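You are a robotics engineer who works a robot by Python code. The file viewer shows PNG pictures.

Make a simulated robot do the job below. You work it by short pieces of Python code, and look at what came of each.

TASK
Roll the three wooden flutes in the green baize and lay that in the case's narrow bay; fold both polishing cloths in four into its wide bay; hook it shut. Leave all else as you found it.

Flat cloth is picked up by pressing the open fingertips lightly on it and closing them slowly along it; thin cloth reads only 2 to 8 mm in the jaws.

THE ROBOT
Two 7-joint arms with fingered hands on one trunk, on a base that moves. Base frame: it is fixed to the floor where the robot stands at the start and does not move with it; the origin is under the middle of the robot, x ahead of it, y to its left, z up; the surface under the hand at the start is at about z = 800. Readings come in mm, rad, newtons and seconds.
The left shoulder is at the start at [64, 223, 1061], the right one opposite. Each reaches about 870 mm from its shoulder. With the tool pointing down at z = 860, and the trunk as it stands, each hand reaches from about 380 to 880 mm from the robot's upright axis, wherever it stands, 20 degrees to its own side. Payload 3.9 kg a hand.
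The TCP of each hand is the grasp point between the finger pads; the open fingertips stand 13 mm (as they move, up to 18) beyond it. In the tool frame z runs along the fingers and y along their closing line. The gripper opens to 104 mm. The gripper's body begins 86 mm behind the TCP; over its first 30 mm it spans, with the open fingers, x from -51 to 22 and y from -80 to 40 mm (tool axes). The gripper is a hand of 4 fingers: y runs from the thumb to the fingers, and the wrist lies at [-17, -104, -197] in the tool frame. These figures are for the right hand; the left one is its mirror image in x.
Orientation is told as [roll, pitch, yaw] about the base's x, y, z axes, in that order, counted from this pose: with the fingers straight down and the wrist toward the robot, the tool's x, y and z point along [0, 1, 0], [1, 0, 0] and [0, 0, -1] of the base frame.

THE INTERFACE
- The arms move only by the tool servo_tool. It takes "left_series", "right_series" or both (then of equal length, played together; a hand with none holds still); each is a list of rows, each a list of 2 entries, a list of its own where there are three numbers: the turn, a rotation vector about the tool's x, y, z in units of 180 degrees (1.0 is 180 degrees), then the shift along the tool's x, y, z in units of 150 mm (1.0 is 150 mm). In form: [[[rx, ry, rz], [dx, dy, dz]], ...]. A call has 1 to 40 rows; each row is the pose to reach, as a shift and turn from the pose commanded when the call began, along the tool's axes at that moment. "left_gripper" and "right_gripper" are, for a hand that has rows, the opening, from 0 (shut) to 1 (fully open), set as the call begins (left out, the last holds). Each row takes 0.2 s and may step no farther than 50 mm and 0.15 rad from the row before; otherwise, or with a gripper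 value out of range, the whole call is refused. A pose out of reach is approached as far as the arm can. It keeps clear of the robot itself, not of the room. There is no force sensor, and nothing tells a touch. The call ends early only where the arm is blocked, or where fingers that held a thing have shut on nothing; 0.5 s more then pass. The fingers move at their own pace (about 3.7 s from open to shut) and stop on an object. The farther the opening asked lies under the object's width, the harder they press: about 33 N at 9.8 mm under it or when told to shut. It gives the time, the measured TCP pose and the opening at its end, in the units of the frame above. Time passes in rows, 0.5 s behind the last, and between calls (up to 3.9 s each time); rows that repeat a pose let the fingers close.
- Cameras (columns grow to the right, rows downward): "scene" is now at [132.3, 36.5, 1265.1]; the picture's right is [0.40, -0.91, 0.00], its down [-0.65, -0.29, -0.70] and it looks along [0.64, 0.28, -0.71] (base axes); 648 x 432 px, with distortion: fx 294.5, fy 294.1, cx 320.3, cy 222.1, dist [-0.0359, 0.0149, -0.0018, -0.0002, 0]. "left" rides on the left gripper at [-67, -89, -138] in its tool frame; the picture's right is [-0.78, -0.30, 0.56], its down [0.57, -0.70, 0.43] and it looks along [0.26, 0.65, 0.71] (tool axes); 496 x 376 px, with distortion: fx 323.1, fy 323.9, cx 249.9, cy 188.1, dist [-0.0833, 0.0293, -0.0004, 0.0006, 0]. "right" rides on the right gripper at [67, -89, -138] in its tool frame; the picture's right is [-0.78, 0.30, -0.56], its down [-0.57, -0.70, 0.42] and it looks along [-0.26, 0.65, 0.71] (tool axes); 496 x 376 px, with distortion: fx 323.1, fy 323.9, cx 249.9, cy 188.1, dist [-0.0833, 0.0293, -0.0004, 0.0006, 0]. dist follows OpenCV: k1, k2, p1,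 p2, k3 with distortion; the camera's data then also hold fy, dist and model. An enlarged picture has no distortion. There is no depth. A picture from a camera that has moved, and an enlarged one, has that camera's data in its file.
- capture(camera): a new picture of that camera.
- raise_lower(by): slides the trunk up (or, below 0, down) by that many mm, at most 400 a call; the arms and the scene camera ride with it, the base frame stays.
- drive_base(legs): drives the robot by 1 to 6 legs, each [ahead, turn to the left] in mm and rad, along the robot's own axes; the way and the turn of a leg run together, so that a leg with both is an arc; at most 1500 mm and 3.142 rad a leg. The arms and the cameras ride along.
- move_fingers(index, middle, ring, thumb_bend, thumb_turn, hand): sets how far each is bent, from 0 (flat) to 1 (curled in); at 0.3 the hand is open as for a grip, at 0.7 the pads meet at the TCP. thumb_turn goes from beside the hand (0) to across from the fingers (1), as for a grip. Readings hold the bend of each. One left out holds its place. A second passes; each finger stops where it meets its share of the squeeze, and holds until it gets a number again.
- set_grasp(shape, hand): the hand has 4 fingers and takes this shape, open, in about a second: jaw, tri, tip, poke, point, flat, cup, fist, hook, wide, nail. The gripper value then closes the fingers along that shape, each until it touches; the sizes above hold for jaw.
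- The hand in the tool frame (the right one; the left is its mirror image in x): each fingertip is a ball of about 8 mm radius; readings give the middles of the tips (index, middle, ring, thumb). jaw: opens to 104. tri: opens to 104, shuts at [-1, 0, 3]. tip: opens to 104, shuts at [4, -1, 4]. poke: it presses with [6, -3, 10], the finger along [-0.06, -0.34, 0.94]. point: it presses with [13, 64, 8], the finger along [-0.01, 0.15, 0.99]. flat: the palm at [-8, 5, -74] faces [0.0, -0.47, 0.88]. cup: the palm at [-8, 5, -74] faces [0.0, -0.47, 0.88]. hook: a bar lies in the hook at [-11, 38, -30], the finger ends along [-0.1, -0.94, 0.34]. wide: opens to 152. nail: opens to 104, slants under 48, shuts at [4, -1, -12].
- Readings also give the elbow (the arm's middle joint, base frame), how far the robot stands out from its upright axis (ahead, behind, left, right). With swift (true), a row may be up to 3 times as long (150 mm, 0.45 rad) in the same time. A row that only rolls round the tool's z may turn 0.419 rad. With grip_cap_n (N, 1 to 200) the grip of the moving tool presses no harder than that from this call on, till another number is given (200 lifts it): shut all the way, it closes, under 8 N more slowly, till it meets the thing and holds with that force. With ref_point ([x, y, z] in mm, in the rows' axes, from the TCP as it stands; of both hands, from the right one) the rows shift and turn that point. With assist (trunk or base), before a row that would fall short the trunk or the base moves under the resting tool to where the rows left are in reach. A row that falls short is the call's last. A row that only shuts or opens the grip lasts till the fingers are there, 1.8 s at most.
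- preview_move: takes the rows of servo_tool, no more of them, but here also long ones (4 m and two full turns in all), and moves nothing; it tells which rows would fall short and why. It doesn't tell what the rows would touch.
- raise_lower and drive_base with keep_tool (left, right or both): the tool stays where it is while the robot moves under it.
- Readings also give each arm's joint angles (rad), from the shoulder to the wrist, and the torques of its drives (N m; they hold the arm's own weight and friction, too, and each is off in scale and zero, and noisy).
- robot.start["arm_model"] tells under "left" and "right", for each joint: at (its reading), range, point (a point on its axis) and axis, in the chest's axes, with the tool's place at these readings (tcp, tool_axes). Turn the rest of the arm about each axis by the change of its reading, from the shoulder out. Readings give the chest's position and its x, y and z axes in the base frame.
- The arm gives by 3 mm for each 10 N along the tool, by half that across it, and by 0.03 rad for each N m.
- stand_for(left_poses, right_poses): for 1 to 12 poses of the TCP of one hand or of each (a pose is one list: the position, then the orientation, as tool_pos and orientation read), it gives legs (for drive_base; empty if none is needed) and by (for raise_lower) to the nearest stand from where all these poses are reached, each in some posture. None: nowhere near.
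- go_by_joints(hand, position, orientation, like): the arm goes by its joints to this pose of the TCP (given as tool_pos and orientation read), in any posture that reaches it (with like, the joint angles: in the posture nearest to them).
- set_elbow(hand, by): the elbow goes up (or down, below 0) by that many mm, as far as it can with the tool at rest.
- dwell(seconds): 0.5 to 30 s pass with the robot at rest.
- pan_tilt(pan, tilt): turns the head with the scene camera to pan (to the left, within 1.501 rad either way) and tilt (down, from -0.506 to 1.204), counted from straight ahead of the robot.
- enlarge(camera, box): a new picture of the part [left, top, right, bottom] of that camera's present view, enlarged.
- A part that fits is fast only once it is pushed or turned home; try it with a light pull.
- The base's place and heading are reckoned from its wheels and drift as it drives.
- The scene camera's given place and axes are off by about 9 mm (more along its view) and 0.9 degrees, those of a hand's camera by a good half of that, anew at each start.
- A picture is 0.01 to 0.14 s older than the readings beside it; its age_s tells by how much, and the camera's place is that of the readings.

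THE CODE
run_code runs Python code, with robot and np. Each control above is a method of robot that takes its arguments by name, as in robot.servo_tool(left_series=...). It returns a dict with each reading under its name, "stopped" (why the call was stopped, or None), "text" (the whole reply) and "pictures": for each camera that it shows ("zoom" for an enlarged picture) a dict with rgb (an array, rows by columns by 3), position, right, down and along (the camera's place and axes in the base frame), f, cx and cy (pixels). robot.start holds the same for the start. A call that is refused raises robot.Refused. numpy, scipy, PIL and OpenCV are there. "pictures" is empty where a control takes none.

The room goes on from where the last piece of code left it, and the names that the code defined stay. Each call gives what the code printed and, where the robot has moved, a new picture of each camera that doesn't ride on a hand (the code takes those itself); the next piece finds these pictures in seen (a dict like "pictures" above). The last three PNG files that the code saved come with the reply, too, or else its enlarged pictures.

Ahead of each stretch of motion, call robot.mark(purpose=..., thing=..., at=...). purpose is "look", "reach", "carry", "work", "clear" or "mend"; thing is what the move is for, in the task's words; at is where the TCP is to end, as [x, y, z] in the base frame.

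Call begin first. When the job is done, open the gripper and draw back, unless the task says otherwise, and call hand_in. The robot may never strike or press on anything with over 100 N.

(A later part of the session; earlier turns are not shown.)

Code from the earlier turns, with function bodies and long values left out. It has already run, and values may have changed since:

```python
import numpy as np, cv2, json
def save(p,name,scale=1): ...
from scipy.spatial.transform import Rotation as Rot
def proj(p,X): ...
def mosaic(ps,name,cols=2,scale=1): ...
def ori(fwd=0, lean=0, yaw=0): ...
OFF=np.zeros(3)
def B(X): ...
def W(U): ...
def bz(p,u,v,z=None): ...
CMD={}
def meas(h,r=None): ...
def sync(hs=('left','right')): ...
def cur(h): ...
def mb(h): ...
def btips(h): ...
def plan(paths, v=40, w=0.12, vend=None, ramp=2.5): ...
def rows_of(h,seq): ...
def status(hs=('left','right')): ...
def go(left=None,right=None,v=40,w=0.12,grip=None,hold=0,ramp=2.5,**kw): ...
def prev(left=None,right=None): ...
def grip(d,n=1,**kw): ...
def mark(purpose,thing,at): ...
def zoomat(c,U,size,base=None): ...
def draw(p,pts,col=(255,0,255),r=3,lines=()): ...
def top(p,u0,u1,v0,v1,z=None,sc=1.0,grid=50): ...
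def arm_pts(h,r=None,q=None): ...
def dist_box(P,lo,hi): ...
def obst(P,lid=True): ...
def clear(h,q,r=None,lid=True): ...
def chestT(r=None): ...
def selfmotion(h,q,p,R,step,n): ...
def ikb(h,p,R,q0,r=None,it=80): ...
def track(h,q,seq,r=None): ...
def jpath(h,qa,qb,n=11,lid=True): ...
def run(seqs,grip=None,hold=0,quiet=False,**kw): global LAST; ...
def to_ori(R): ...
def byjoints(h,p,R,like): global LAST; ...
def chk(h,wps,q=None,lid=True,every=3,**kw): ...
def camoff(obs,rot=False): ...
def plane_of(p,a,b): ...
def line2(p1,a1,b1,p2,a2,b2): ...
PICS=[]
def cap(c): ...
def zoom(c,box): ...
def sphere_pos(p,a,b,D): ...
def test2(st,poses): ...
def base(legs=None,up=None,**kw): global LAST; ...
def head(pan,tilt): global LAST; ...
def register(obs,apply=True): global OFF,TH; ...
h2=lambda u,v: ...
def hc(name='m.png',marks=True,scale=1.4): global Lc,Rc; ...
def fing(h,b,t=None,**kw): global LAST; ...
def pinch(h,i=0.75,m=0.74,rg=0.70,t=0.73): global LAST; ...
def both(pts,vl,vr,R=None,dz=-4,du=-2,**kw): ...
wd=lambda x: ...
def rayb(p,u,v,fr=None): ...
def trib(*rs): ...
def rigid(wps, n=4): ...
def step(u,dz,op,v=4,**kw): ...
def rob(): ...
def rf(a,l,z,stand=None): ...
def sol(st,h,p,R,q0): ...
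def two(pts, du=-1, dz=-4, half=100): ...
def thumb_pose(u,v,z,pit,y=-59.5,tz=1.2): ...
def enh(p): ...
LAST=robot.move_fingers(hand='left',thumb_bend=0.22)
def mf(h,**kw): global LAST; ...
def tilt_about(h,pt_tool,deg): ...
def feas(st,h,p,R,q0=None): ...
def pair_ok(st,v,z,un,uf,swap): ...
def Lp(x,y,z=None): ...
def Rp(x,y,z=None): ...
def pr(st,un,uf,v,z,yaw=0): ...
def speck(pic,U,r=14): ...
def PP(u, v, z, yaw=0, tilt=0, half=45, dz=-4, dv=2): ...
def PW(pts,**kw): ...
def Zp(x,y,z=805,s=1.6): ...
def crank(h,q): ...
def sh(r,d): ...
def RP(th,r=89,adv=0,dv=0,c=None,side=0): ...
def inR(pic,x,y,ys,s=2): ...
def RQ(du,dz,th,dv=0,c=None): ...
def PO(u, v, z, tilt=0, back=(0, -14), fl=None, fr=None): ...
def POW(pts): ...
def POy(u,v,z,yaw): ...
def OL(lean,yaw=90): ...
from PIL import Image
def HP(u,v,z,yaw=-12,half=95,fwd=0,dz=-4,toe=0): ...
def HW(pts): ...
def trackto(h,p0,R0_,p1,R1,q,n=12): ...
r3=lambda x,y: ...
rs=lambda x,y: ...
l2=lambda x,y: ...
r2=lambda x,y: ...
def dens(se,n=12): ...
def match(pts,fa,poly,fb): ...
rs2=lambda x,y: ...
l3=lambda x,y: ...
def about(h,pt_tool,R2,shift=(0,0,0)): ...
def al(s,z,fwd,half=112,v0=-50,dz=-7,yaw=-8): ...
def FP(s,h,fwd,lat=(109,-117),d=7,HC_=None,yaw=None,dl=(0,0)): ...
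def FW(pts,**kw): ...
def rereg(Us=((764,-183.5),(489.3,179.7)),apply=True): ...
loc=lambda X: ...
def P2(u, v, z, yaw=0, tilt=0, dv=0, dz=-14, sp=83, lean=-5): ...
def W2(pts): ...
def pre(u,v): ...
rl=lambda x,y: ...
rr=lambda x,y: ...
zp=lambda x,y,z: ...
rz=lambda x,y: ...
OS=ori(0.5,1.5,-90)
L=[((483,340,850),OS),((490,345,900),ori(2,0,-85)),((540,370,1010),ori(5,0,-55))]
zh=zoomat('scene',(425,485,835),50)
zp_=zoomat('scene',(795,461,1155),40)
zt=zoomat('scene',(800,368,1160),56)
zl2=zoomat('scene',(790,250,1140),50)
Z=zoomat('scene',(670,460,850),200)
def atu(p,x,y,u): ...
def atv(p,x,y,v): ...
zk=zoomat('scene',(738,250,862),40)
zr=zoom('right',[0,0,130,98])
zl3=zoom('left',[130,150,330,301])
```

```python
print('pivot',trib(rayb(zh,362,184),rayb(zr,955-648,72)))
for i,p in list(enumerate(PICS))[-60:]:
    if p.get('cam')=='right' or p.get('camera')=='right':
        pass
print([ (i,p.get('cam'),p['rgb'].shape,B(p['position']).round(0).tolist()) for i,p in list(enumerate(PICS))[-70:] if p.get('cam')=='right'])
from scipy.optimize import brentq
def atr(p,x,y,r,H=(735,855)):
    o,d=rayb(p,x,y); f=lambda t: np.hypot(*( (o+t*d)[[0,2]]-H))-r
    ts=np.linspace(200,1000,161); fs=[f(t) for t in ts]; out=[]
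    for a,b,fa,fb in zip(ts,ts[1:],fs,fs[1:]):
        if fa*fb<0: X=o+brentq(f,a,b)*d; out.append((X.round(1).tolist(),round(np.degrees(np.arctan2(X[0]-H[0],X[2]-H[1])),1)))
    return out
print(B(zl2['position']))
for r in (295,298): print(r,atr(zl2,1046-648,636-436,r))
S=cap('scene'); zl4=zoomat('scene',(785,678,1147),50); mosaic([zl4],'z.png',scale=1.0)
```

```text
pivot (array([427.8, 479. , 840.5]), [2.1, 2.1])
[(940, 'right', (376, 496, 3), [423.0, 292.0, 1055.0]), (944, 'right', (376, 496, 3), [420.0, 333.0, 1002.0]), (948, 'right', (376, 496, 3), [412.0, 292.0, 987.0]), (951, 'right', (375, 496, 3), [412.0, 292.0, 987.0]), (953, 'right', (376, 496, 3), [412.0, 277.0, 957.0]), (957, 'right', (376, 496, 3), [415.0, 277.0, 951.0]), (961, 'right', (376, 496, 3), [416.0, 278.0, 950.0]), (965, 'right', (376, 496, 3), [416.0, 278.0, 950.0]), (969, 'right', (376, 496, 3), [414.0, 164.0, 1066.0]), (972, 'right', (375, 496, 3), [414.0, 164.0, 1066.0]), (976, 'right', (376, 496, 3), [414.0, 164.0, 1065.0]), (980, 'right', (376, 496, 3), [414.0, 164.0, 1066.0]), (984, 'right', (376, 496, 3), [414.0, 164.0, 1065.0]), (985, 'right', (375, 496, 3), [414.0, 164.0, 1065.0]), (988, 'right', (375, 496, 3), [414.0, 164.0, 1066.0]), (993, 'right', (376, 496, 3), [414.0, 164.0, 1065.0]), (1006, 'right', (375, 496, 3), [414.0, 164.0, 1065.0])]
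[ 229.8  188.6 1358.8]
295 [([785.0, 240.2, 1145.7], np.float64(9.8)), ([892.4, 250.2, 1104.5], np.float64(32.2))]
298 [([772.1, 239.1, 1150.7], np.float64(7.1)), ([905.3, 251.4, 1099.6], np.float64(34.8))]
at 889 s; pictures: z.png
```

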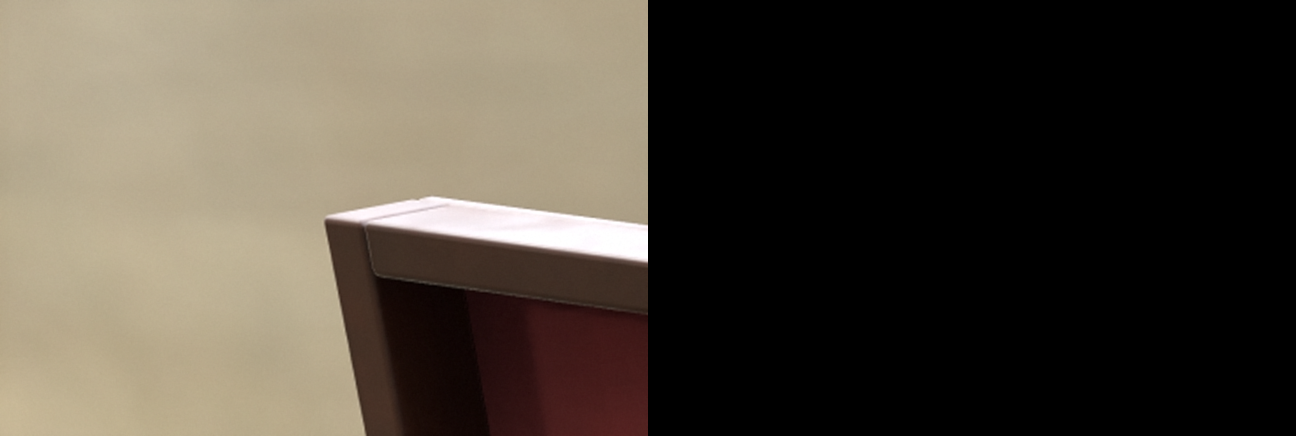

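```python
tiles=[]; CR={}
for i in (940,944,948,953):
    p=PICS[i]; q=proj(p,W((420,495,842)))[0]; x0=int(np.clip(q[0]-45,0,496-90)); y0=int(np.clip(q[1]-45,0,376-90)); CR[i]=(x0,y0)
    tiles.append(cv2.resize(p['rgb'][y0:y0+90,x0:x0+90],None,fx=6,fy=6,interpolation=cv2.INTER_CUBIC))
Image.fromarray(np.vstack([np.hstack(tiles[:2]),np.hstack(tiles[2:])])).save('z.png'); print(CR)
A0=np.radians(9.7); Hh=np.array([735,0,855.]); tL=np.array([np.sin(A0),0,np.cos(A0)]); nL=np.array([np.cos(A0),0,-np.sin(A0)])
def atn(p,x,y,n): o,d=rayb(p,x,y); X=o+d*((n-nL@(o-Hh))/(nL@d)); return X.round(1),round(tL@(X-Hh),1)
print('rim edge',atn(zt,100,752-436,0),atn(zt,440,794-436,0),atn(zp_,931-648,313,0),atn(zl4,326,221,0),atn(zl2,1046-648,636-436,0))
for n in (26,30,34): print('outer edge',n,atn(zt,40,708-436,n),atn(zl4,433,197,n),atn(zl2,1070-648,600-436,n))
for n in (16,20,24): print('tab',n,atn(zt,101,723-436,n),atn(zt,433,767-436,n),atn(zt,103,629-436,n),atn(zt,440,671-436,n))
for n in (9,13): print('pin',n,atn(zp_,931-648,296,n),atn(zp_,930-648,221,n))
```

```text
{940: (116, 70), 944: (126, 66), 948: (219, 0), 953: (202, 0)}
rim edge (array([ 784.8,  402.3, 1146.5]), np.float64(295.8)) (array([ 784.9,  343. , 1147. ]), np.float64(296.3)) (array([ 784.9,  462. , 1146.9]), np.float64(296.2)) (array([ 784.9,  677.6, 1146.9]), np.float64(296.1)) (array([ 784.7,  240.2, 1145.8]), np.float64(295.1))
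outer edge 26 (array([ 810.5,  423.2, 1142.6]), np.float64(296.2)) (array([ 810.6,  676.2, 1143.1]), np.float64(296.8)) (array([ 810.3,  240.2, 1141.3]), np.float64(294.9))
outer edge 30 (array([ 814.3,  424.8, 1141.1]), np.float64(295.4)) (array([ 814.4,  679.4, 1141.7]), np.float64(296.0)) (array([ 814.1,  240.5, 1139.9]), np.float64(294.2))
outer edge 34 (array([ 818.2,  426.3, 1139.7]), np.float64(294.7)) (array([ 818.3,  682.6, 1140.3]), np.float64(295.3)) (array([ 817.9,  240.8, 1138.5]), np.float64(293.4))
tab 16 (array([ 800.8,  408.1, 1145.1]), np.float64(297.0)) (array([ 800.8,  348.9, 1145. ]), np.float64(297.0)) (array([ 803.2,  408.3, 1158.9]), np.float64(311.0)) (array([ 803.2,  349.1, 1158.9]), np.float64(311.1))
tab 20 (array([ 804.6,  409.6, 1143.6]), np.float64(296.2)) (array([ 804.6,  349.9, 1143.6]), np.float64(296.2)) (array([ 807. ,  409.8, 1157.6]), np.float64(310.4)) (array([ 807. ,  350.2, 1157.6]), np.float64(310.4))
tab 24 (array([ 808.4,  411.1, 1142.2]), np.float64(295.5)) (array([ 808.4,  351. , 1142.2]), np.float64(295.4)) (array([ 810.8,  411.2, 1156.2]), np.float64(309.7)) (array([ 810.8,  351.3, 1156.2]), np.float64(309.7))
pin 9 (array([ 793.8,  466.1, 1145.6]), np.float64(296.3)) (array([ 795.2,  466. , 1153.8]), np.float64(304.6))
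pin 13 (array([ 797.6,  468. , 1144.1]), np.float64(295.5)) (array([ 799. ,  467.9, 1152.4]), np.float64(303.9))
at 889 s; pictures: z.png
```

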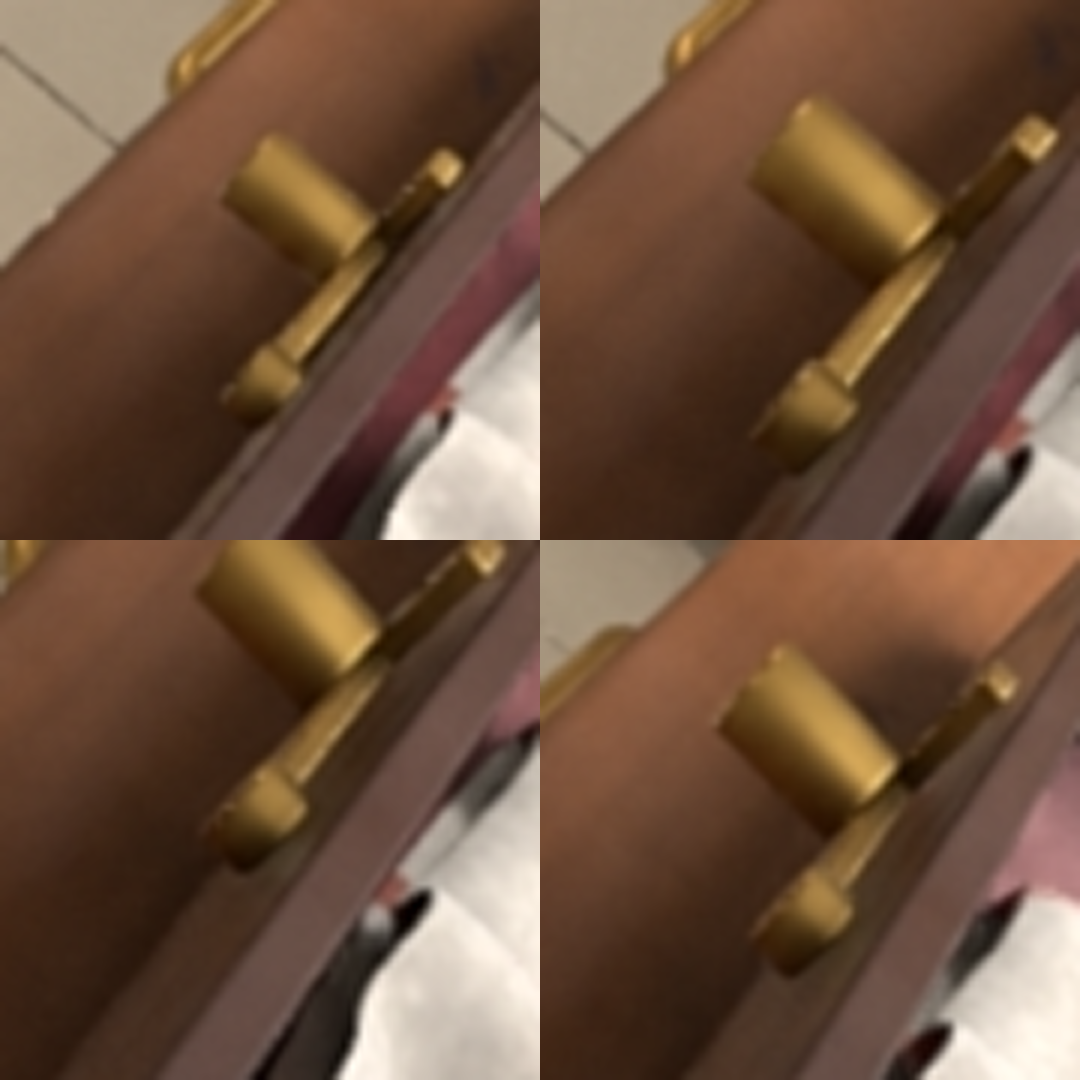

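```python
def cr(i,x,y,k): 
    x0,y0=CR[i]; return rayb(PICS[i],x0+(x-540*(k%2)+0.5)/6-0.5,y0+(y-540*(k//2)+0.5)/6-0.5)
print('barb tip',trib(cr(940,446,167,0),cr(944,1036,135,1),cr(948,485,553,2),cr(953,1000,683,3)),trib(cr(940,446,167,0),cr(944,1036,135,1),cr(953,1000,683,3),rayb(zh,113,42)))
print('knob end',trib(cr(940,247,168,0),cr(944,782,137,1),cr(953,752,686,3)),trib(cr(940,247,168,0),cr(944,782,137,1),cr(953,752,686,3),rayb(zh,97,240)))
print('knob base',trib(cr(940,350,248,0),cr(944,912,245,1),cr(948,345,668,2),cr(953,865,797,3)),trib(cr(940,350,248,0),cr(944,912,245,1),cr(953,865,797,3),rayb(zh,172,138)))
print('pivot',trib(cr(940,262,387,0),cr(944,803,418,1),cr(948,256,820,2),cr(953,803,922,3)),trib(cr(940,262,387,0),cr(944,803,418,1),cr(953,803,922,3),rayb(zh,362,184)))
```

```text
barb tip (array([428.4, 519. , 858.1]), [0.3, 0.6, 0.5, 0.7]) (array([428.8, 518.1, 859.3]), [0.8, 0.2, 1.3, 2.0])
knob end (array([406.6, 512. , 838. ]), [0.5, 0.7, 0.5]) (array([407.1, 513. , 837.9]), [1.2, 0.2, 1.1, 2.3])
knob base (array([425.9, 513.5, 837.5]), [0.4, 0.7, 0.6, 0.7]) (array([426.1, 512.9, 838.5]), [0.8, 0.4, 1.1, 1.6])
pivot (array([428.5, 480. , 838.1]), [0.2, 0.5, 0.5, 0.7]) (array([428.8, 479.9, 838.9]), [0.8, 0.1, 1.1, 1.8])
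at 889 s; pictures: none, as the robot has not moved
```

```python
HG=np.array([735,0,855.])
def lidpt(t,n,a,v):
    a=np.radians(a); return HG+np.array([t*np.sin(a)+n*np.cos(a),v,t*np.cos(a)-n*np.sin(a)])
def lidco(X,a):
    a=np.radians(a); d=np.array(X,float)-HG; return np.array([d[0]*np.sin(a)+d[2]*np.cos(a),d[0]*np.cos(a)-d[2]*np.sin(a),X[1]]).round(1)
CT=np.array([-3,-33,-10.]); LEAN=28
def fw(a): return float(np.interp(-a,[-9.7,10,30,50,70,90],[10,14,20,27,33,38]))
def LP(a,t=291,n=-9.5,v=376,fwd=None,lean=None):
    Rr=ori(fw(a) if fwd is None else fwd,LEAN if lean is None else lean,0); return (lidpt(t,n,a,v)-Rr@CT,Rr)
q=np.array(LAST['right_joint angles'])
appr=[((600,250,1050),ori(8,15,35)),((720,330,1200),ori(10,26,5)),LP(9.7,t=340,n=-14)]
q=chk('right',appr,every=4,v=30)
for a in (9.7,0,-15,-30,-45,-60,-75,-85,-90):
    p,Rr=LP(a); q,ep,er,mg,_=ikb('right',p,Rr,q); wr=p+Rr@[-17,-104,-197]
    print(a,p.round(0),np.round(q,2).tolist(),'%.1f mg %.2f'%(ep,mg),'wr',wr.round(0),round(np.linalg.norm(wr[:2]-rob()[0])),'el',arm_pts('right',None,q)[1][3].round(0),clear('right',q,None,False))
```

```text
0 [526.2 217.1 944.3] [0.92, 1.09, -1.07, 2.43, 0.83, -1.05, 0.79] mg 0.09 el [ 434.5 -240.1 1103.4] {'case': 216, 'bench': 250, 'wall': 414, 'lid': 245}
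4 [ 585.8  242.8 1030.6] [1.02, 1.03, -0.91, 2.29, 0.96, -1.11, 1.07] mg 0.22 el [ 453.2 -219.3 1118.9] {'case': 281, 'bench': 277, 'wall': 366, 'lid': 209}
8 [ 643.3  276.9 1122.4] [1.22, 0.88, -0.85, 2.08, 0.95, -1.27, 1.32] mg 0.43 el [ 484.  -167.3 1147.2] {'case': 351, 'bench': 305, 'wall': 333, 'lid': 189}
12 [ 709.8  323.5 1198.6] [1.45, 0.68, -0.89, 1.72, 0.89, -1.36, 1.48] mg 0.64 el [ 503.4  -91.8 1188.7] {'case': 385, 'bench': 347, 'wall': 289, 'lid': 184}
16 [ 802.6  377.9 1193.3] [1.6, 0.42, -0.98, 1.16, 0.86, -1.18, 1.42] mg 0.82 el [ 498.6   -5.7 1206.2] {'case': 365, 'bench': 364, 'wall': 204, 'lid': 128}
17 [ 812.3  383.3 1190.9] [1.62, 0.38, -0.99, 1.08, 0.87, -1.15, 1.39] mg 0.78 el [ 496.     5.5 1208.4] {'case': 363, 'bench': 366, 'wall': 195, 'lid': 122}
9.7 [ 808.  383. 1142.] [1.53, 0.41, -1.05, 1.18, 0.81, -1.1, 1.48] 0.0 mg 0.81 wr [ 677.  276. 1287.] 612 el [ 501.  -10. 1184.] {'case': 328, 'bench': 342, 'wall': 199}
0 [ 759.  383. 1146.] [1.49, 0.5, -1.07, 1.45, 0.73, -1.2, 1.63] 0.0 mg 0.81 wr [ 623.  276. 1286.] 560 el [ 504.  -37. 1179.] {'case': 325, 'bench': 337, 'wall': 252}
-15 [ 684.  383. 1135.] [1.44, 0.56, -1.1, 1.76, 0.59, -1.35, 1.8] 0.0 mg 0.66 wr [ 540.  276. 1267.] 479 el [ 505.  -58. 1167.] {'case': 305, 'bench': 325, 'wall': 333}
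-30 [ 615.  383. 1107.] [1.3, 0.5, -1.12, 1.96, 0.35, -1.52, 1.88] 0.0 mg 0.48 wr [ 460.  276. 1227.] 404 el [ 500.  -55. 1122.] {'case': 261, 'bench': 280, 'wall': 411}
-45 [ 556.  383. 1061.] [0.83, 0.14, -1.02, 2.0, -0.25, -1.63, 1.55] 0.0 mg 0.38 wr [ 391.  276. 1167.] 340 el [421. -10. 974.] {'case': 175, 'bench': 132, 'wall': 478}
-60 [ 511.  383. 1002.] [0.42, -0.01, -1.12, 1.96, -0.7, -1.44, 1.41] 0.0 mg 0.39 wr [ 337.  276. 1094.] 292 el [315.  -8. 900.] {'case': 149, 'bench': 76, 'wall': 530}
-75 [483. 383. 934.] [0.2, 0.03, -1.21, 1.86, -0.98, -1.24, 1.53] 0.0 mg 0.43 wr [ 304.  276. 1012.] 263 el [257. -36. 877.] {'case': 122, 'bench': 102, 'wall': 562}
-85 [475. 383. 885.] [0.12, 0.06, -1.22, 1.75, -1.13, -1.13, 1.68] 0.0 mg 0.46 wr [293. 276. 955.] 253 el [237. -52. 872.] {'case': 86, 'bench': 98, 'wall': 573}
-90 [475. 383. 860.] [0.1, 0.08, -1.22, 1.69, -1.21, -1.09, 1.77] 0.0 mg 0.48 wr [290. 276. 927.] 252 el [233. -57. 871.] {'case': 70, 'bench': 79, 'wall': 575}
at 889 s; pictures: none, as the robot has not moved
```

```python
status()
p=cap('scene'); save(p,'s.png',2)
```

```text
l tcp [ 540.5  370.2 1010.3] dev [0.5 0.2 0.3] rot dev 0.004 w 66.1 elbow [ 175.7  649.9 1219. ] q [1.11, 1.58, -0.97, 2.26, 1.92, -0.8, -0.27]
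r tcp [519.7 216.5 934.3] dev [-0.3  1.5 -0.7] rot dev 0.004 w 66.6 elbow [ 433.2 -239.8 1100. ] q [0.91, 1.08, -1.1, 2.44, 0.81, -1.04, 0.76]
at 889 s; pictures: s.png
```

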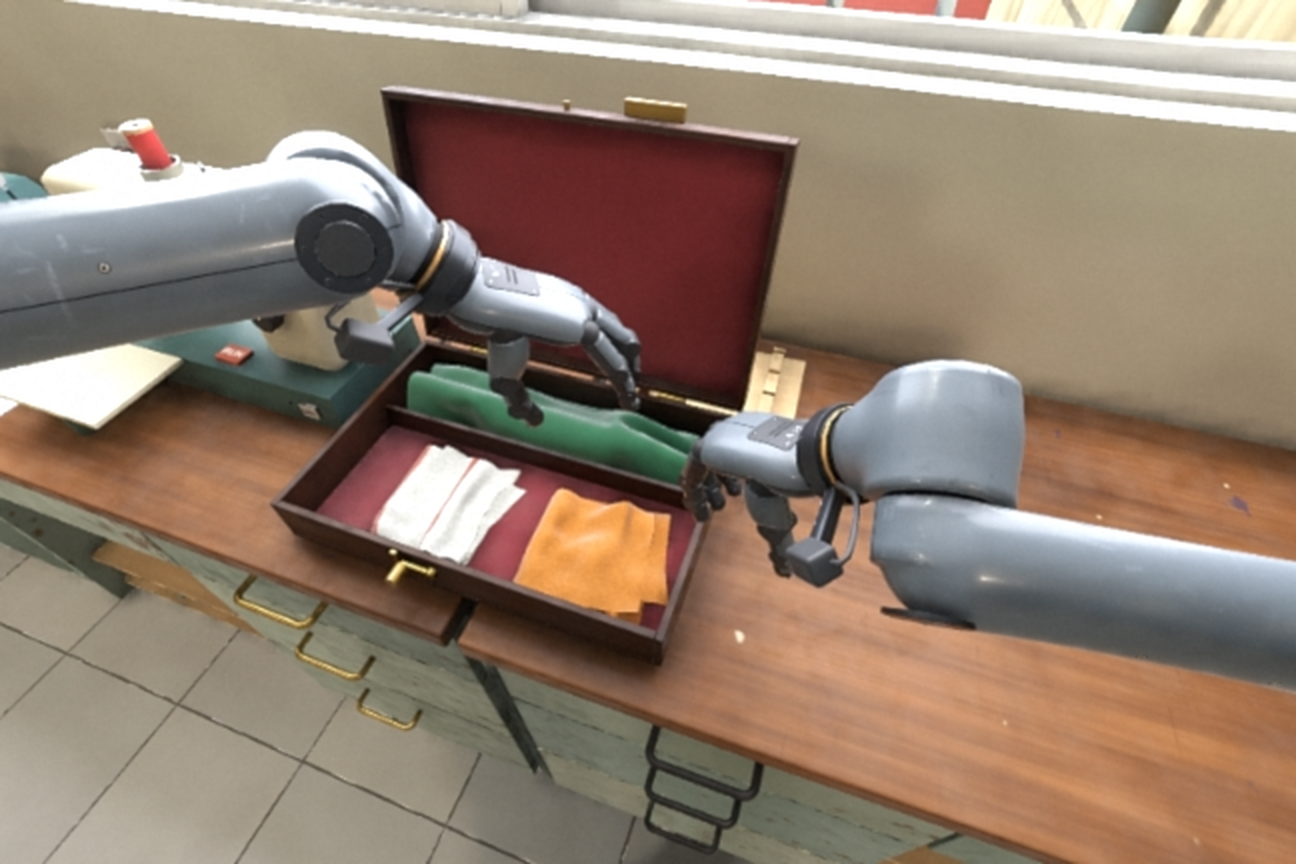

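```python
for a in [9.7,0,-15,-30,-45,-60,-75,-83,-90]:
    p,R=LP(a); print(a, fw(a), np.round(p,1), np.round(R[:,2],2), np.round(R[:,1],2), 'rim',np.round(lidpt(296,0,a,376),1))
print(btips('right')); print(btips('left'))
print(LAST.keys())
z=zoomat('scene',(430,490,850),110); save(z,'z1.png',1)
z=zoomat('scene',(790,400,1150),120); save(z,'z2.png',1)
```

```text
9.7 10.0 [ 808.5  383.3 1141.9] [ 0.1  0.5 -0.9] [1.  0.  0.2] rim [ 784.9  376.  1146.8]
0 11.969543147208121 [ 759.3  383.3 1145.6] [ 0.2  0.5 -0.9] [1.  0.  0.2] rim [ 735.  376. 1151.]
-15 15.5 [ 684.3  383.3 1135.3] [ 0.2  0.5 -0.8] [1.  0.  0.3] rim [ 658.4  376.  1140.9]
-30 20.0 [ 614.8  383.3 1106.6] [ 0.3  0.5 -0.8] [0.9 0.  0.3] rim [ 587.   376.  1111.3]
-45 25.25 [ 555.5  383.3 1061.4] [ 0.4  0.5 -0.8] [0.9 0.  0.4] rim [ 525.7  376.  1064.3]
-60 30.0 [ 510.5  383.3 1002.3] [ 0.4  0.5 -0.8] [0.9 0.  0.5] rim [ 478.7  376.  1003. ]
-75 34.25 [482.9 383.3 933.6] [ 0.5  0.5 -0.7] [0.8 0.  0.6] rim [449.1 376.  931.6]
-83 36.25 [476.  383.3 894.6] [ 0.5  0.5 -0.7] [0.8 0.  0.6] rim [441.2 376.  891.1]
-90 38.0 [474.6 383.3 860. ] [ 0.5  0.5 -0.7] [0.8 0.  0.6] rim [439. 376. 855.]
[[523.2 236.5 930.9]
 [538.4 227.2 931.5]
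 [556.4 217.4 935. ]
 [494.1 160.7 930.4]]
[[ 560.8  320.6 1011.1]
 [ 579.9  333.7 1011.5]
 [ 598.6  347.6 1013.4]
 [ 525.   392.7 1004.7]]
dict_keys(['stopped', 'text', 'time', 'left_tool_pos', 'left_orientation', 'left_width', 'left_shape', 'left_bend', 'left_fingertips', 'left_joint angles', 'left_joint torques', 'left_elbow', 'right_tool_pos', 'right_orientation', 'right_width', 'right_shape', 'right_bend', 'right_fingertips', 'right_joint angles', 'right_joint torques', 'right_elbow', "left joints allow a turn about the tool's z of", 'trunk travel left (down, up)', 'robot x, y, heading', 'stands out', 'chest position', 'chest axes', 'head pan, tilt', 'pictures'])
at 889 s; pictures: z1.png, z2.png
```

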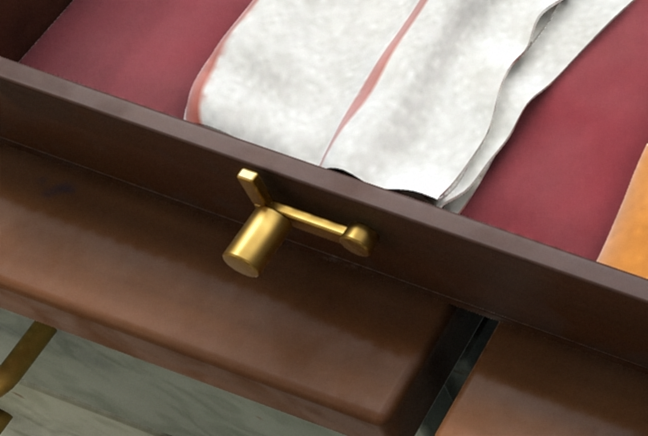

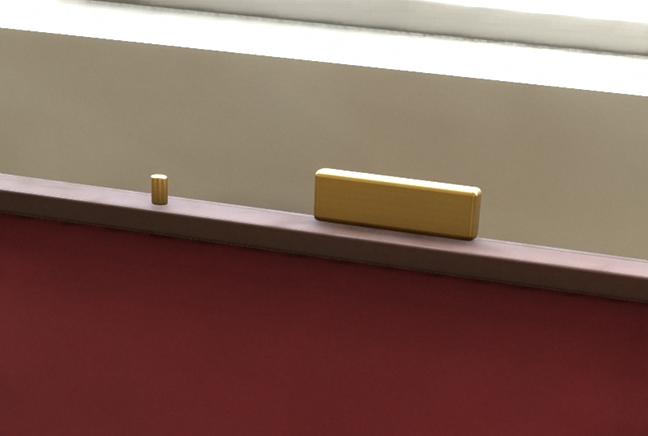

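```python
appr=[((600,250,1050),ori(8,15,35)),((720,330,1200),ori(10,26,5)),LP(9.7,t=340,n=-14)]
arc=[LP(a) for a in [9.7,0,-15,-30,-45,-60,-75,-83]]
Rh=ori(55,0,-55)
TH=np.array([0,-60,1.])
def HP(u,v,z,R=None):
    R=Rh if R is None else R
    return (np.array([u,v,z],float)-R@TH,R)
lw=[((440,480,985),ori(25,0,-55)),HP(360,585,850)]
print(lw[-1][0])
print(prev(right=appr+arc))
print(prev(left=lw+[HP(411,528,826),HP(411,520,850),HP(411,488,872)]))
chk('left',lw+[HP(411,528,826),HP(411,520,850),HP(411,488,872)])
chk('right',appr+arc,lid=False)
```

```text
[379.3 557.5 899.7]
Traceback (most recent call last):
  File "code415", line 10, in <module>
    print(prev(right=appr+arc))
          ~~~~^^^^^^^^^^^^^^^^
  File "code10", line 74, in prev
    a={h+'_series':rows_of(h,[(np.array(p,float),R) for p,R in x]) for h,x in (('left',left),('right',right)) if x is not None}
                   ~~~~~~~^^^^^^^^^^^^^^^^^^^^^^^^^^^^^^^^^^^^^^^^
  File "code10", line 46, in rows_of
    return [[(Rot.from_matrix(R0_.T@R).as_rotvec()/np.pi).tolist(),(R0_.T@(p-p0)/150).tolist()] for p,R in seq]
              ~~~~~~~~~~~~~~~^^^^^^^^^
ValueError: Non-positive determinant (left-handed or null coordinate frame) in rotation matrix 2: [[ 0.   0.  -0. ]
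 [-0.1  0.  -0. ]
 [-0.4 -1.5  0.7]].
at 889 s; pictures: none, as the robot has not moved
```

```python
for x in appr+arc: print(np.shape(x[0]),np.shape(x[1]), np.round(np.linalg.det(x[1]),3))
print([np.shape(x) for x in S['right']] if 'S' in globals() else None)
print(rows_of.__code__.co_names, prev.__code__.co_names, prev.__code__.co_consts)
```

```text
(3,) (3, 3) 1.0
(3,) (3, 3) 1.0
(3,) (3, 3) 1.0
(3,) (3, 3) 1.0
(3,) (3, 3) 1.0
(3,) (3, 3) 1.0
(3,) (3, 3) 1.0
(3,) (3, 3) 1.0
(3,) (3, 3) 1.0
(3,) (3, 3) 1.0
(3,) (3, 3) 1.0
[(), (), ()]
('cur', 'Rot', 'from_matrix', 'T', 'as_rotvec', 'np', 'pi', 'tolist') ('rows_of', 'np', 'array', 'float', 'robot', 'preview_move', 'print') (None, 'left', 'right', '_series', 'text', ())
at 889 s; pictures: none, as the robot has not moved
```

```python
print(S); print(cur('right')); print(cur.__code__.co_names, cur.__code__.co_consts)
```

```text
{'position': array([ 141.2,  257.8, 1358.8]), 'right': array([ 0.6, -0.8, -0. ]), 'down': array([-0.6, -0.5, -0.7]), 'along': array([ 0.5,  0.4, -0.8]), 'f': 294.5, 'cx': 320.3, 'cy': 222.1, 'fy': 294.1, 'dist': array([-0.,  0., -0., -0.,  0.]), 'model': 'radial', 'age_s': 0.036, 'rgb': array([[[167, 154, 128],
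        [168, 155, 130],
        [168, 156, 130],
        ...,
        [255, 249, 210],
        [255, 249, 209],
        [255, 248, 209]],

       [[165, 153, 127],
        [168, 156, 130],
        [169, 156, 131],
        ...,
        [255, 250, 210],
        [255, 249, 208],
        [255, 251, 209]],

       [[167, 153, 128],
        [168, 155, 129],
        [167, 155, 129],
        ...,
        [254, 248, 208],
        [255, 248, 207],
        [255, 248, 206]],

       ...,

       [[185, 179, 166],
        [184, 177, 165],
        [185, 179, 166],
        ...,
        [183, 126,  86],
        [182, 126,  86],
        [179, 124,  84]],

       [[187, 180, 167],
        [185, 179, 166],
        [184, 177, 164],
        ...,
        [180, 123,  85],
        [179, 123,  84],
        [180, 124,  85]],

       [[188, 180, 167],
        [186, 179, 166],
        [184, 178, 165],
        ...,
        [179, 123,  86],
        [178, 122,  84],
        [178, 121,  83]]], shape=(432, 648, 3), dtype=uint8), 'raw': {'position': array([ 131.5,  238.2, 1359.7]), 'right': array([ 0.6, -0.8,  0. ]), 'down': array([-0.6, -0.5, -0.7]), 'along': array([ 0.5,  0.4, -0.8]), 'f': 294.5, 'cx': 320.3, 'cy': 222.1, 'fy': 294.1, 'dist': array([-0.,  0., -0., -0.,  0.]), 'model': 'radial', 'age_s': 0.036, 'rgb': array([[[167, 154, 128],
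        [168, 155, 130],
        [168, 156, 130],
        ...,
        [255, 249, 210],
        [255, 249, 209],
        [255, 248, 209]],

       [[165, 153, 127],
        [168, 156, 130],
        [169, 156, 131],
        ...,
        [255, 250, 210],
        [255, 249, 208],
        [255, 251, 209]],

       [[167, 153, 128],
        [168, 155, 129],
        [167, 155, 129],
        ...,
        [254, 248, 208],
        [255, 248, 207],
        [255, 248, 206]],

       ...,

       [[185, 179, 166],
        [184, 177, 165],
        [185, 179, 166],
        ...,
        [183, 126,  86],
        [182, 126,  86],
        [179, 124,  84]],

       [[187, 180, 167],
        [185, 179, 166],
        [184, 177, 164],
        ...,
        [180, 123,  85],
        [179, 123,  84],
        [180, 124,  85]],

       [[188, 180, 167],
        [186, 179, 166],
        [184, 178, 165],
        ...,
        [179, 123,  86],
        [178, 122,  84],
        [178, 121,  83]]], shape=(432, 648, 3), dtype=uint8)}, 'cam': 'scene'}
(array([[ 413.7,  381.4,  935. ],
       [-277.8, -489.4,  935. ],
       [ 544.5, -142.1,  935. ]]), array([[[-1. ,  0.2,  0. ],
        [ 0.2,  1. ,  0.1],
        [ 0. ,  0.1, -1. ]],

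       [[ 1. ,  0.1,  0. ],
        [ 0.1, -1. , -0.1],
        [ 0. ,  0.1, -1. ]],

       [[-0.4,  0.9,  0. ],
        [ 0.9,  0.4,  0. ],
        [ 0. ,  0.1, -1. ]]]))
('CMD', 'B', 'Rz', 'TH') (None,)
at 889 s; pictures: none, as the robot has not moved
```

```python
import types
THT=np.array([0,-60,1.])
for h,b in (('right',(520,215)),('left',(540,370))):
    c=CMD[h][0]; print(h,np.arctan2(c[1],c[0])-np.arctan2(b[1],b[0]), np.hypot(*c[:2])-np.hypot(*b))
c=CMD['right'][0]; TH=float(np.arctan2(c[1],c[0])-np.arctan2(215,520)); print(TH,np.degrees(TH))
def allnames(co):
    s=set(co.co_names)
    for k in co.co_consts:
        if isinstance(k,types.CodeType): s|=allnames(k)
    return s
USED={}
for k_,f_ in list(globals().items()):
    if isinstance(f_,types.FunctionType) and f_.__code__.co_filename.startswith('code'):
        for nm in allnames(f_.__code__): USED.setdefault(nm,[]).append(k_)
for nm in ['TH','Rh','HP','lw','arc','appr','p','R','z','n','a','x','c','b','h','THT']: print(nm,USED.get(nm))
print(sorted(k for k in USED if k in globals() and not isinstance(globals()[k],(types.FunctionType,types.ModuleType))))
status()
```

```text
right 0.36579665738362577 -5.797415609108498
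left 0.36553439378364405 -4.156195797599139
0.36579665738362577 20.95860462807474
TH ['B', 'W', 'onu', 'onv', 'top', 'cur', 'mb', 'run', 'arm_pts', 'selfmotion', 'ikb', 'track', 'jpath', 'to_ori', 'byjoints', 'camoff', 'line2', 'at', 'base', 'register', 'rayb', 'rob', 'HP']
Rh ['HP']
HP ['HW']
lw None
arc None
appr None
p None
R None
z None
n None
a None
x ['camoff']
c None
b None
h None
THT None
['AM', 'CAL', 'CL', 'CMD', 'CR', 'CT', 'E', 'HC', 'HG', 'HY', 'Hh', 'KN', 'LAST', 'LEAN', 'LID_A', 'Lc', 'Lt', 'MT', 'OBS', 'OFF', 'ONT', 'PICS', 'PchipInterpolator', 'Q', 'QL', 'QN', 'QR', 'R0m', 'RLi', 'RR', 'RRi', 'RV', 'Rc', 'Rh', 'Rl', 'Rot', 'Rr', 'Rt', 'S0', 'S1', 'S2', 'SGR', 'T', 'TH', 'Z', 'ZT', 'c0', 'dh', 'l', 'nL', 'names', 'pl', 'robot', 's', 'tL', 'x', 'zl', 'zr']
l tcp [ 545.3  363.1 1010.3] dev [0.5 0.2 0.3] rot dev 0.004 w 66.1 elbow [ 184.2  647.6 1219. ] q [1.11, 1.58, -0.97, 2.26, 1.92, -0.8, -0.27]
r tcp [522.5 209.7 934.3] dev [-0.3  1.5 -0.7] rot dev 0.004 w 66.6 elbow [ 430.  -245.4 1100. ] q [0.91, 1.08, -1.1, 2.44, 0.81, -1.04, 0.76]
at 889 s; pictures: none, as the robot has not moved
```

```python
TH=0.0
for h,b_ in (('right',(520,215)),('left',(540,370))):
    c_=cur(h)[0]; print(h,np.arctan2(c_[1],c_[0])-np.arctan2(b_[1],b_[0]), np.hypot(*c_[:2])-np.hypot(*b_))
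c_=cur('right')[0]; TH=float(np.arctan2(c_[1],c_[0])-np.arctan2(215,520)); print(TH,np.degrees(TH),OFF)
status()
print(np.abs(cur('right')[1]-ori(3,0,60)).max(), np.abs(cur('left')[1]-ori(5,0,-55)).max())
def HK(u,v,z,R=None):
    R=Rh if R is None else R
    return (np.array([u,v,z],float)-R@THT,R)
appr=[((600,250,1050),ori(8,15,35)),((720,330,1200),ori(10,26,5)),LP(9.7,t=340,n=-14)]
arc=[LP(a) for a in [9.7,0,-15,-30,-45,-60,-75,-83]]
Rh=ori(55,0,-55)
lw=[((440,480,985),ori(25,0,-55)),HK(360,585,850)]
print(lw[-1][0], arc[0][0])
```

```text
right 0.3527184144435811 0.0
left 0.352718414443581 -1.1368683772161603e-13
0.3527184144435811 20.209276504163412 [-9.2  1.4  0. ]
l tcp [ 540.5  370.2 1010.3] dev [0.5 0.2 0.3] rot dev 0.004 w 66.1 elbow [ 175.7  649.9 1219. ] q [1.11, 1.58, -0.97, 2.26, 1.92, -0.8, -0.27]
r tcp [519.7 216.5 934.3] dev [-0.3  1.5 -0.7] rot dev 0.004 w 66.6 elbow [ 433.2 -239.8 1100. ] q [0.91, 1.08, -1.1, 2.44, 0.81, -1.04, 0.76]
1.1102230246251565e-15 2.1094237467877974e-15
[379.3 557.5 899.7] [ 808.5  383.3 1141.9]
at 889 s; pictures: none, as the robot has not moved
```

```python
prev(right=appr+arc)
prev(left=lw+[HK(411,528,826),HK(411,520,850),HK(411,488,872)])
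chk('left',lw+[HK(411,528,826),HK(411,520,850),HK(411,488,872)])
chk('right',appr+arc,lid=False)
```

```text
every row is in reach
right fingertips at the last pose, as now bent (base frame): [[315.0, 540.0, 906.0], [326.0, 526.0, 899.0], [336.0, 509.0, 894.0], [261.0, 505.0, 856.0]]
every row is in reach
left fingertips at the last pose, as now bent (base frame): [[255.0, 554.0, 961.0], [269.0, 573.0, 961.0], [280.0, 593.0, 963.0], [224.0, 590.0, 896.0]]
0 [ 529.4  381.3 1009.5] [1.07, 1.65, -0.95, 2.29, 2.0, -0.77, -0.35] mg 0.22 el [ 156.8  650.6 1226.1] {'case': 254, 'bench': 311, 'wall': 422, 'lid': 243}
3 [457.3 459.8 993. ] [0.9, 2.07, -1.01, 2.25, 2.9, -0.69, -1.33] mg -0.04 el [  57.8  625.3 1283.3] {'case': 215, 'bench': 270, 'wall': 512, 'lid': 325}
6 [405.8 522.8 953.3] [0.87, 2.06, -1.42, 1.93, 3.45, -1.09, -2.12] mg -0.59 el [  56.   630.3 1270.3] {'case': 155, 'bench': 188, 'wall': 577, 'lid': 380}
9 [394.2 543.5 888.4] [0.76, 1.75, -1.61, 1.58, 3.68, -1.43, -2.44] mg -0.82 el [ 109.4  655.4 1204.1] {'case': 95, 'bench': 93, 'wall': 592, 'lid': 382}
12 [430.3 474.7 915.8] [0.84, 1.79, -1.56, 1.8, 3.7, -1.2, -2.43] mg -0.84 el [ 107.9  653.4 1216.7] {'case': 82, 'bench': 106, 'wall': 556, 'lid': 348}
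13 [430.3 460.5 921.7] [0.85, 1.81, -1.56, 1.86, 3.71, -1.16, -2.44] mg -0.85 el [ 104.9  652.5 1220.5] {'case': 86, 'bench': 112, 'wall': 556, 'lid': 349}
0 [526.6 217.1 945.1] [0.92, 1.09, -1.07, 2.43, 0.84, -1.05, 0.79] mg 0.09 el [ 434.4 -240.4 1103.6] {'case': 216, 'bench': 250, 'wall': 414}
3 [ 578.3  239.1 1020.3] [1.0, 1.04, -0.92, 2.31, 0.95, -1.1, 1.03] mg 0.20 el [ 449.9 -223.8 1117.1] {'case': 273, 'bench': 275, 'wall': 372}
6 [ 638.6  273.8 1114.7] [1.2, 0.9, -0.86, 2.1, 0.95, -1.26, 1.31] mg 0.41 el [ 481.6 -172.5 1144. ] {'case': 347, 'bench': 302, 'wall': 335}
9 [ 705.8  320.9 1197.2] [1.44, 0.69, -0.88, 1.75, 0.9, -1.37, 1.48] mg 0.64 el [ 503.   -95.6 1187.3] {'case': 385, 'bench': 345, 'wall': 292}
12 [ 807.2  380.5 1193.8] [1.61, 0.4, -0.99, 1.12, 0.86, -1.16, 1.4] mg 0.80 el [ 497.3   -0.1 1208. ] {'case': 365, 'bench': 366, 'wall': 200}
15 [ 746.6  383.3 1145.2] [1.46, 0.49, -1.03, 1.5, 0.68, -1.25, 1.63] mg 0.76 el [ 504.1  -38.2 1168.6] {'case': 320, 'bench': 327, 'wall': 265}
18 [ 632.9  383.3 1116.1] [1.36, 0.53, -1.12, 1.92, 0.44, -1.47, 1.88] mg 0.54 el [ 503.   -58.9 1141.3] {'case': 276, 'bench': 299, 'wall': 390}
21 [ 539.9  383.3 1044.5] [1.28, 0.46, -1.39, 2.11, 0.09, -1.66, 2.09] mg 0.35 el [ 495.8  -46.6 1104.3] {'case': 197, 'bench': 242, 'wall': 419}
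24 [484.8 383.3 941. ] [1.19, 0.32, -1.72, 2.02, -0.22, -1.75, 2.29] mg 0.26 el [ 478.3  -21.8 1059.5] {'case': 122, 'bench': 135, 'wall': 437}
26 [476.  383.3 894.6] [1.15, 0.27, -1.83, 1.91, -0.31, -1.75, 2.37] mg 0.26 el [ 468.2  -13.3 1041. ] {'case': 92, 'bench': 95, 'wall': 447}
at 889 s; pictures: scene
```

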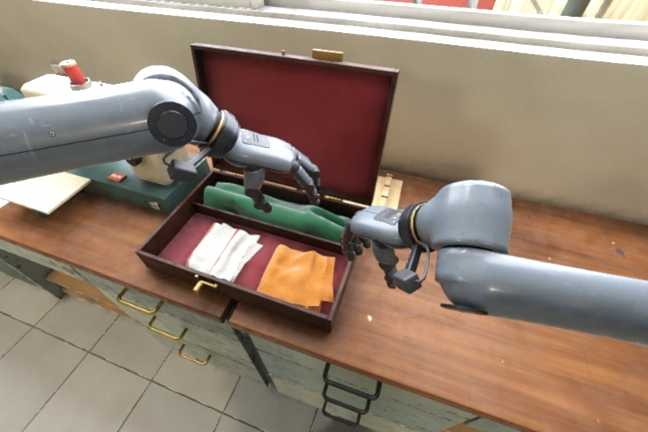

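```python
qL=np.array(LAST['left_joint angles'])
print([ (np.round(j['range'],2)).tolist() for j in (robot.start['arm_model']['left']['joints'] if isinstance(robot.start['arm_model']['left'],dict) and 'joints' in robot.start['arm_model']['left'] else [])])
r_=ikb('left',*HK(411,528,826),qL); print(r_)
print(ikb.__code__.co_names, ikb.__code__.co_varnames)
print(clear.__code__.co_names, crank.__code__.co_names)
```

```text
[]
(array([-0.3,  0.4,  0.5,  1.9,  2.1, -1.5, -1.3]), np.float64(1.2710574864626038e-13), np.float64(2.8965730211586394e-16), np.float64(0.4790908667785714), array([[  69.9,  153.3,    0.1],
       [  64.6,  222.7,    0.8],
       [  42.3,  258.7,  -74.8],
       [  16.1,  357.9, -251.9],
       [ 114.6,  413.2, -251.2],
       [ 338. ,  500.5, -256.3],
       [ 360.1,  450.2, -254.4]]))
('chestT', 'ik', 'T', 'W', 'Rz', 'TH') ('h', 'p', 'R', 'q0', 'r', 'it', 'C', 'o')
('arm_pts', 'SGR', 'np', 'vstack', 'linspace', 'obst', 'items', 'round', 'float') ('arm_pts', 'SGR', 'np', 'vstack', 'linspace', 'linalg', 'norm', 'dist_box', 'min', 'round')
at 889 s; pictures: none, as the robot has not moved
```

```python
def follow(h,wps,q,n=6):
    p0,R0=cur(h); out=[]
    for p1,R1 in wps:
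        p1=np.array(p1,float); rv=Rot.from_matrix(R0.T@R1).as_rotvec()
        for k in range(1,n+1):
            r_=ikb(h,p0+(p1-p0)*k/n,R0@Rot.from_rotvec(rv*k/n).as_matrix(),q); q=r_[0]
        out.append((q,r_[1],r_[3])); p0,R0=p1,R1
    return out
for o_ in [(55,0,-55),(45,0,-55),(45,-15,-45),(40,-25,-35),(45,-25,-25),(50,-30,-15),(55,-35,0),(45,15,-70)]:
    R_=ori(*o_); wp=[((440,480,985),ori(o_[0]/2,o_[1]/2,(o_[2]-55)/2)),HK(360,585,850,R_),HK(411,528,826,R_),HK(411,488,872,R_)]
    res=follow('left',wp,qL)
    print(o_,'z',np.round(R_[:,2],2),'y',np.round(R_[:,1],2))
    for q,e,mg in res[1:]:
        print('    ',np.round(q,2).tolist(),round(e,1),round(mg,2),clear('left',q),crank('left',q))
```

```text
(55, 0, -55) z [ 0.5 -0.7 -0.6] y [ 0.3 -0.5  0.8]
     [-0.31, 0.52, 0.66, 1.8, 2.25, -1.66, -1.31] 0.0 0.35 {'case': 115, 'bench': 110, 'wall': 617, 'lid': 399} (359, 298, array([266., 748., 927.]), array([251., 740., 993.]))
     [-0.26, 0.44, 0.5, 1.86, 2.12, -1.53, -1.33] 0.0 0.48 {'case': 57, 'bench': 67, 'wall': 566, 'lid': 344} (318, 256, array([317., 691., 903.]), array([303., 684., 969.]))
     [-0.31, 0.39, 0.5, 2.09, 2.09, -1.45, -1.19] 0.0 0.42 {'case': 86, 'bench': 112, 'wall': 566, 'lid': 352} (305, 269, array([317., 651., 949.]), array([ 296.,  639., 1012.]))
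(45, 0, -55) z [ 0.4 -0.6 -0.7] y [ 0.4 -0.6  0.7]
     [-0.36, 0.59, 0.61, 1.91, 2.15, -1.58, -1.27] 0.0 0.43 {'case': 117, 'bench': 125, 'wall': 608, 'lid': 393} (344, 290, array([276., 735., 958.]), array([ 265.,  716., 1023.]))
     [-0.29, 0.53, 0.43, 1.97, 2.01, -1.43, -1.26] 0.0 0.55 {'case': 62, 'bench': 86, 'wall': 557, 'lid': 339} (302, 251, array([327., 678., 934.]), array([315., 659., 998.]))
     [-0.33, 0.51, 0.43, 2.18, 1.98, -1.36, -1.11] 0.0 0.34 {'case': 98, 'bench': 132, 'wall': 557, 'lid': 346} (293, 266, array([327., 638., 980.]), array([ 307.,  614., 1041.]))
(45, -15, -45) z [ 0.3 -0.7 -0.7] y [ 0.5 -0.5  0.7]
     [-0.3, 0.64, 0.58, 1.81, 2.18, -1.6, -1.12] 0.0 0.4 {'case': 103, 'bench': 113, 'wall': 593, 'lid': 378} (332, 274, array([292., 748., 950.]), array([ 282.,  732., 1016.]))
     [-0.23, 0.56, 0.41, 1.87, 2.04, -1.47, -1.11] 0.0 0.54 {'case': 47, 'bench': 78, 'wall': 542, 'lid': 323} (290, 233, array([343., 691., 926.]), array([332., 675., 991.]))
     [-0.27, 0.53, 0.42, 2.09, 2.01, -1.4, -0.96] 0.0 0.43 {'case': 84, 'bench': 124, 'wall': 542, 'lid': 330} (278, 247, array([343., 651., 972.]), array([ 324.,  630., 1034.]))
(40, -25, -35) z [ 0.2 -0.7 -0.7] y [ 0.6 -0.4  0.6]
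     [-0.29, 0.65, 0.56, 1.81, 2.13, -1.56, -0.96] 0.0 0.45 {'case': 98, 'bench': 110, 'wall': 586, 'lid': 371} (325, 266, array([298., 749., 953.]), array([ 290.,  729., 1018.]))
     [-0.22, 0.57, 0.39, 1.87, 1.99, -1.43, -0.95] 0.0 0.58 {'case': 42, 'bench': 78, 'wall': 535, 'lid': 315} (283, 226, array([349., 692., 929.]), array([340., 672., 993.]))
     [-0.26, 0.55, 0.4, 2.08, 1.96, -1.36, -0.79] 0.0 0.43 {'case': 80, 'bench': 124, 'wall': 535, 'lid': 323} (271, 240, array([349., 652., 975.]), array([ 331.,  627., 1036.]))
(45, -25, -25) z [ 0.4 -0.7 -0.6] y [ 0.6 -0.3  0.7]
     [-0.32, 0.48, 0.67, 1.89, 2.07, -1.5, -0.95] 0.0 0.5 {'case': 114, 'bench': 114, 'wall': 613, 'lid': 396} (353, 294, array([263., 739., 940.]), array([ 252.,  720., 1005.]))
     [-0.28, 0.41, 0.49, 1.95, 1.93, -1.36, -0.96] 0.0 0.57 {'case': 57, 'bench': 73, 'wall': 562, 'lid': 341} (311, 253, array([314., 682., 916.]), array([303., 664., 981.]))
     [-0.33, 0.4, 0.47, 2.16, 1.89, -1.28, -0.81] 0.0 0.35 {'case': 88, 'bench': 118, 'wall': 562, 'lid': 349} (299, 266, array([314., 642., 962.]), array([ 297.,  617., 1023.]))
(50, -30, -15) z [ 0.5 -0.7 -0.6] y [ 0.6 -0.2  0.8]
     [-0.32, 0.36, 0.74, 1.89, 2.07, -1.49, -0.95] 0.0 0.52 {'case': 123, 'bench': 112, 'wall': 631, 'lid': 411} (374, 311, array([241., 734., 921.]), array([228., 719., 986.]))
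     [-0.3, 0.29, 0.56, 1.95, 1.95, -1.34, -0.98] 0.0 0.56 {'case': 65, 'bench': 65, 'wall': 580, 'lid': 357} (333, 270, array([292., 677., 897.]), array([280., 664., 962.]))
     [-0.37, 0.28, 0.51, 2.18, 1.91, -1.24, -0.84] 0.0 0.34 {'case': 90, 'bench': 108, 'wall': 580, 'lid': 364} (320, 283, array([292., 637., 943.]), array([ 275.,  617., 1005.]))
(55, -35, 0) z [ 0.7 -0.6 -0.5] y [0.6 0.  0.8]
     [-0.34, 0.19, 0.82, 1.96, 2.04, -1.4, -0.96] 0.0 0.55 {'case': 142, 'bench': 119, 'wall': 657, 'lid': 435} (403, 338, array([210., 712., 901.]), array([195., 700., 966.]))
     [-0.36, 0.15, 0.6, 2.01, 1.95, -1.23, -1.03] 0.0 0.5 {'case': 86, 'bench': 67, 'wall': 606, 'lid': 382} (363, 299, array([261., 655., 877.]), array([248., 647., 943.]))
     [-0.46, 0.14, 0.53, 2.24, 1.92, -1.11, -0.92] 0.0 0.28 {'case': 103, 'bench': 105, 'wall': 606, 'lid': 387} (351, 312, array([261., 615., 923.]), array([244., 600., 987.]))
(45, 15, -70) z [ 0.5 -0.6 -0.7] y [ 0.2 -0.7  0.7]
     [-0.38, 0.6, 0.62, 1.92, 2.2, -1.62, -1.48] 0.0 0.39 {'case': 124, 'bench': 128, 'wall': 617, 'lid': 401} (352, 299, array([269., 732., 957.]), array([ 258.,  716., 1022.]))
     [-0.32, 0.53, 0.44, 1.98, 2.06, -1.48, -1.47] 0.0 0.53 {'case': 68, 'bench': 88, 'wall': 566, 'lid': 347} (310, 261, array([320., 675., 933.]), array([308., 658., 997.]))
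     [-0.36, 0.51, 0.44, 2.19, 2.03, -1.4, -1.32] 0.0 0.33 {'case': 102, 'bench': 133, 'wall': 566, 'lid': 355} (302, 276, array([320., 635., 979.]), array([ 300.,  614., 1040.]))
at 889 s; pictures: none, as the robot has not moved
```

```python
Rh=ori(50,-10,-45)
lw=[((450,470,990),ori(22,-4,-52)),HK(360,585,850)]
mark('reach','lid of the case',appr[-1][0])
r_=go(left=lw,right=appr,v=38,w=0.11,grip={'right':72,'left':104})
status(); print(btips('right')); print(btips('left')); print(LAST['right_bend'],LAST['left_bend'])
hc()
p_=cap('scene'); save(p_,'s.png',2)
```

```text
Traceback (most recent call last):
  File "code423", line 4, in <module>
    r_=go(left=lw,right=appr,v=38,w=0.11,grip={'right':72,'left':104})
  File "code10", line 72, in go
    return run(plan(paths,v,w,ramp=ramp),grip,hold,**kw)
               ~~~~^^^^^^^^^^^^^^^^^^^^^
  File "code10", line 25, in plan
    assert len(wp)==n
           ^^^^^^^^^^
AssertionError
at 889 s; pictures: none, as the robot has not moved
```

```python
lw=[((470,450,1000),ori(16,-3,-53)),((405,525,945),ori(38,-8,-48)),HK(360,585,850)]
mark('reach','lid of the case',appr[-1][0])
r_=go(left=lw,right=appr,v=38,w=0.11,grip={'right':72,'left':104})
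status(); print(btips('right')); print(btips('left')); print(LAST['right_bend'],LAST['left_bend'])
hc()
p_=cap('scene'); save(p_,'s.png',2)
```

```text
stopped: None {} t 893.9 chest 1159.1
l tcp [387.1 558.2 895.6] dev [ 0.3 -0.1 -1. ] rot dev 0.005 w 95.6 elbow [ -7.5 532.2 949. ] q [-0.37, 0.65, 0.58, 1.82, 2.28, -1.52, -1.25]
r tcp [ 811.4  384.9 1190.2] dev [-0.8  1.5 -0.7] rot dev 0.006 w 70.7 elbow [ 495.3    7.9 1206.1] q [1.61, 0.37, -0.98, 1.08, 0.86, -1.16, 1.38]
l tcp [387.1 558.2 895.6] dev [ 0.3 -0.1 -1. ] rot dev 0.005 w 95.6 elbow [ -7.5 532.2 949. ] q [-0.37, 0.65, 0.58, 1.82, 2.28, -1.52, -1.25]
r tcp [ 811.4  384.9 1190.2] dev [-0.8  1.5 -0.7] rot dev 0.006 w 70.7 elbow [ 495.3    7.9 1206.1] q [1.61, 0.37, -0.98, 1.08, 0.86, -1.16, 1.38]
[[ 853.6  395.5 1198.8]
 [ 855.8  376.8 1189.4]
 [ 857.3  355.9 1180.9]
 [ 767.8  386.7 1179.8]]
[[404.8 522.9 939.5]
 [424.1 535.1 937. ]
 [442.5 552.7 937.4]
 [360.6 585.2 848.5]]
[0.42, 0.42, 0.42, 0.44, 0.99] [0.31, 0.3, 0.3, 0.36, 0.98]
at 896 s; pictures: scene, m.png, s.png
```

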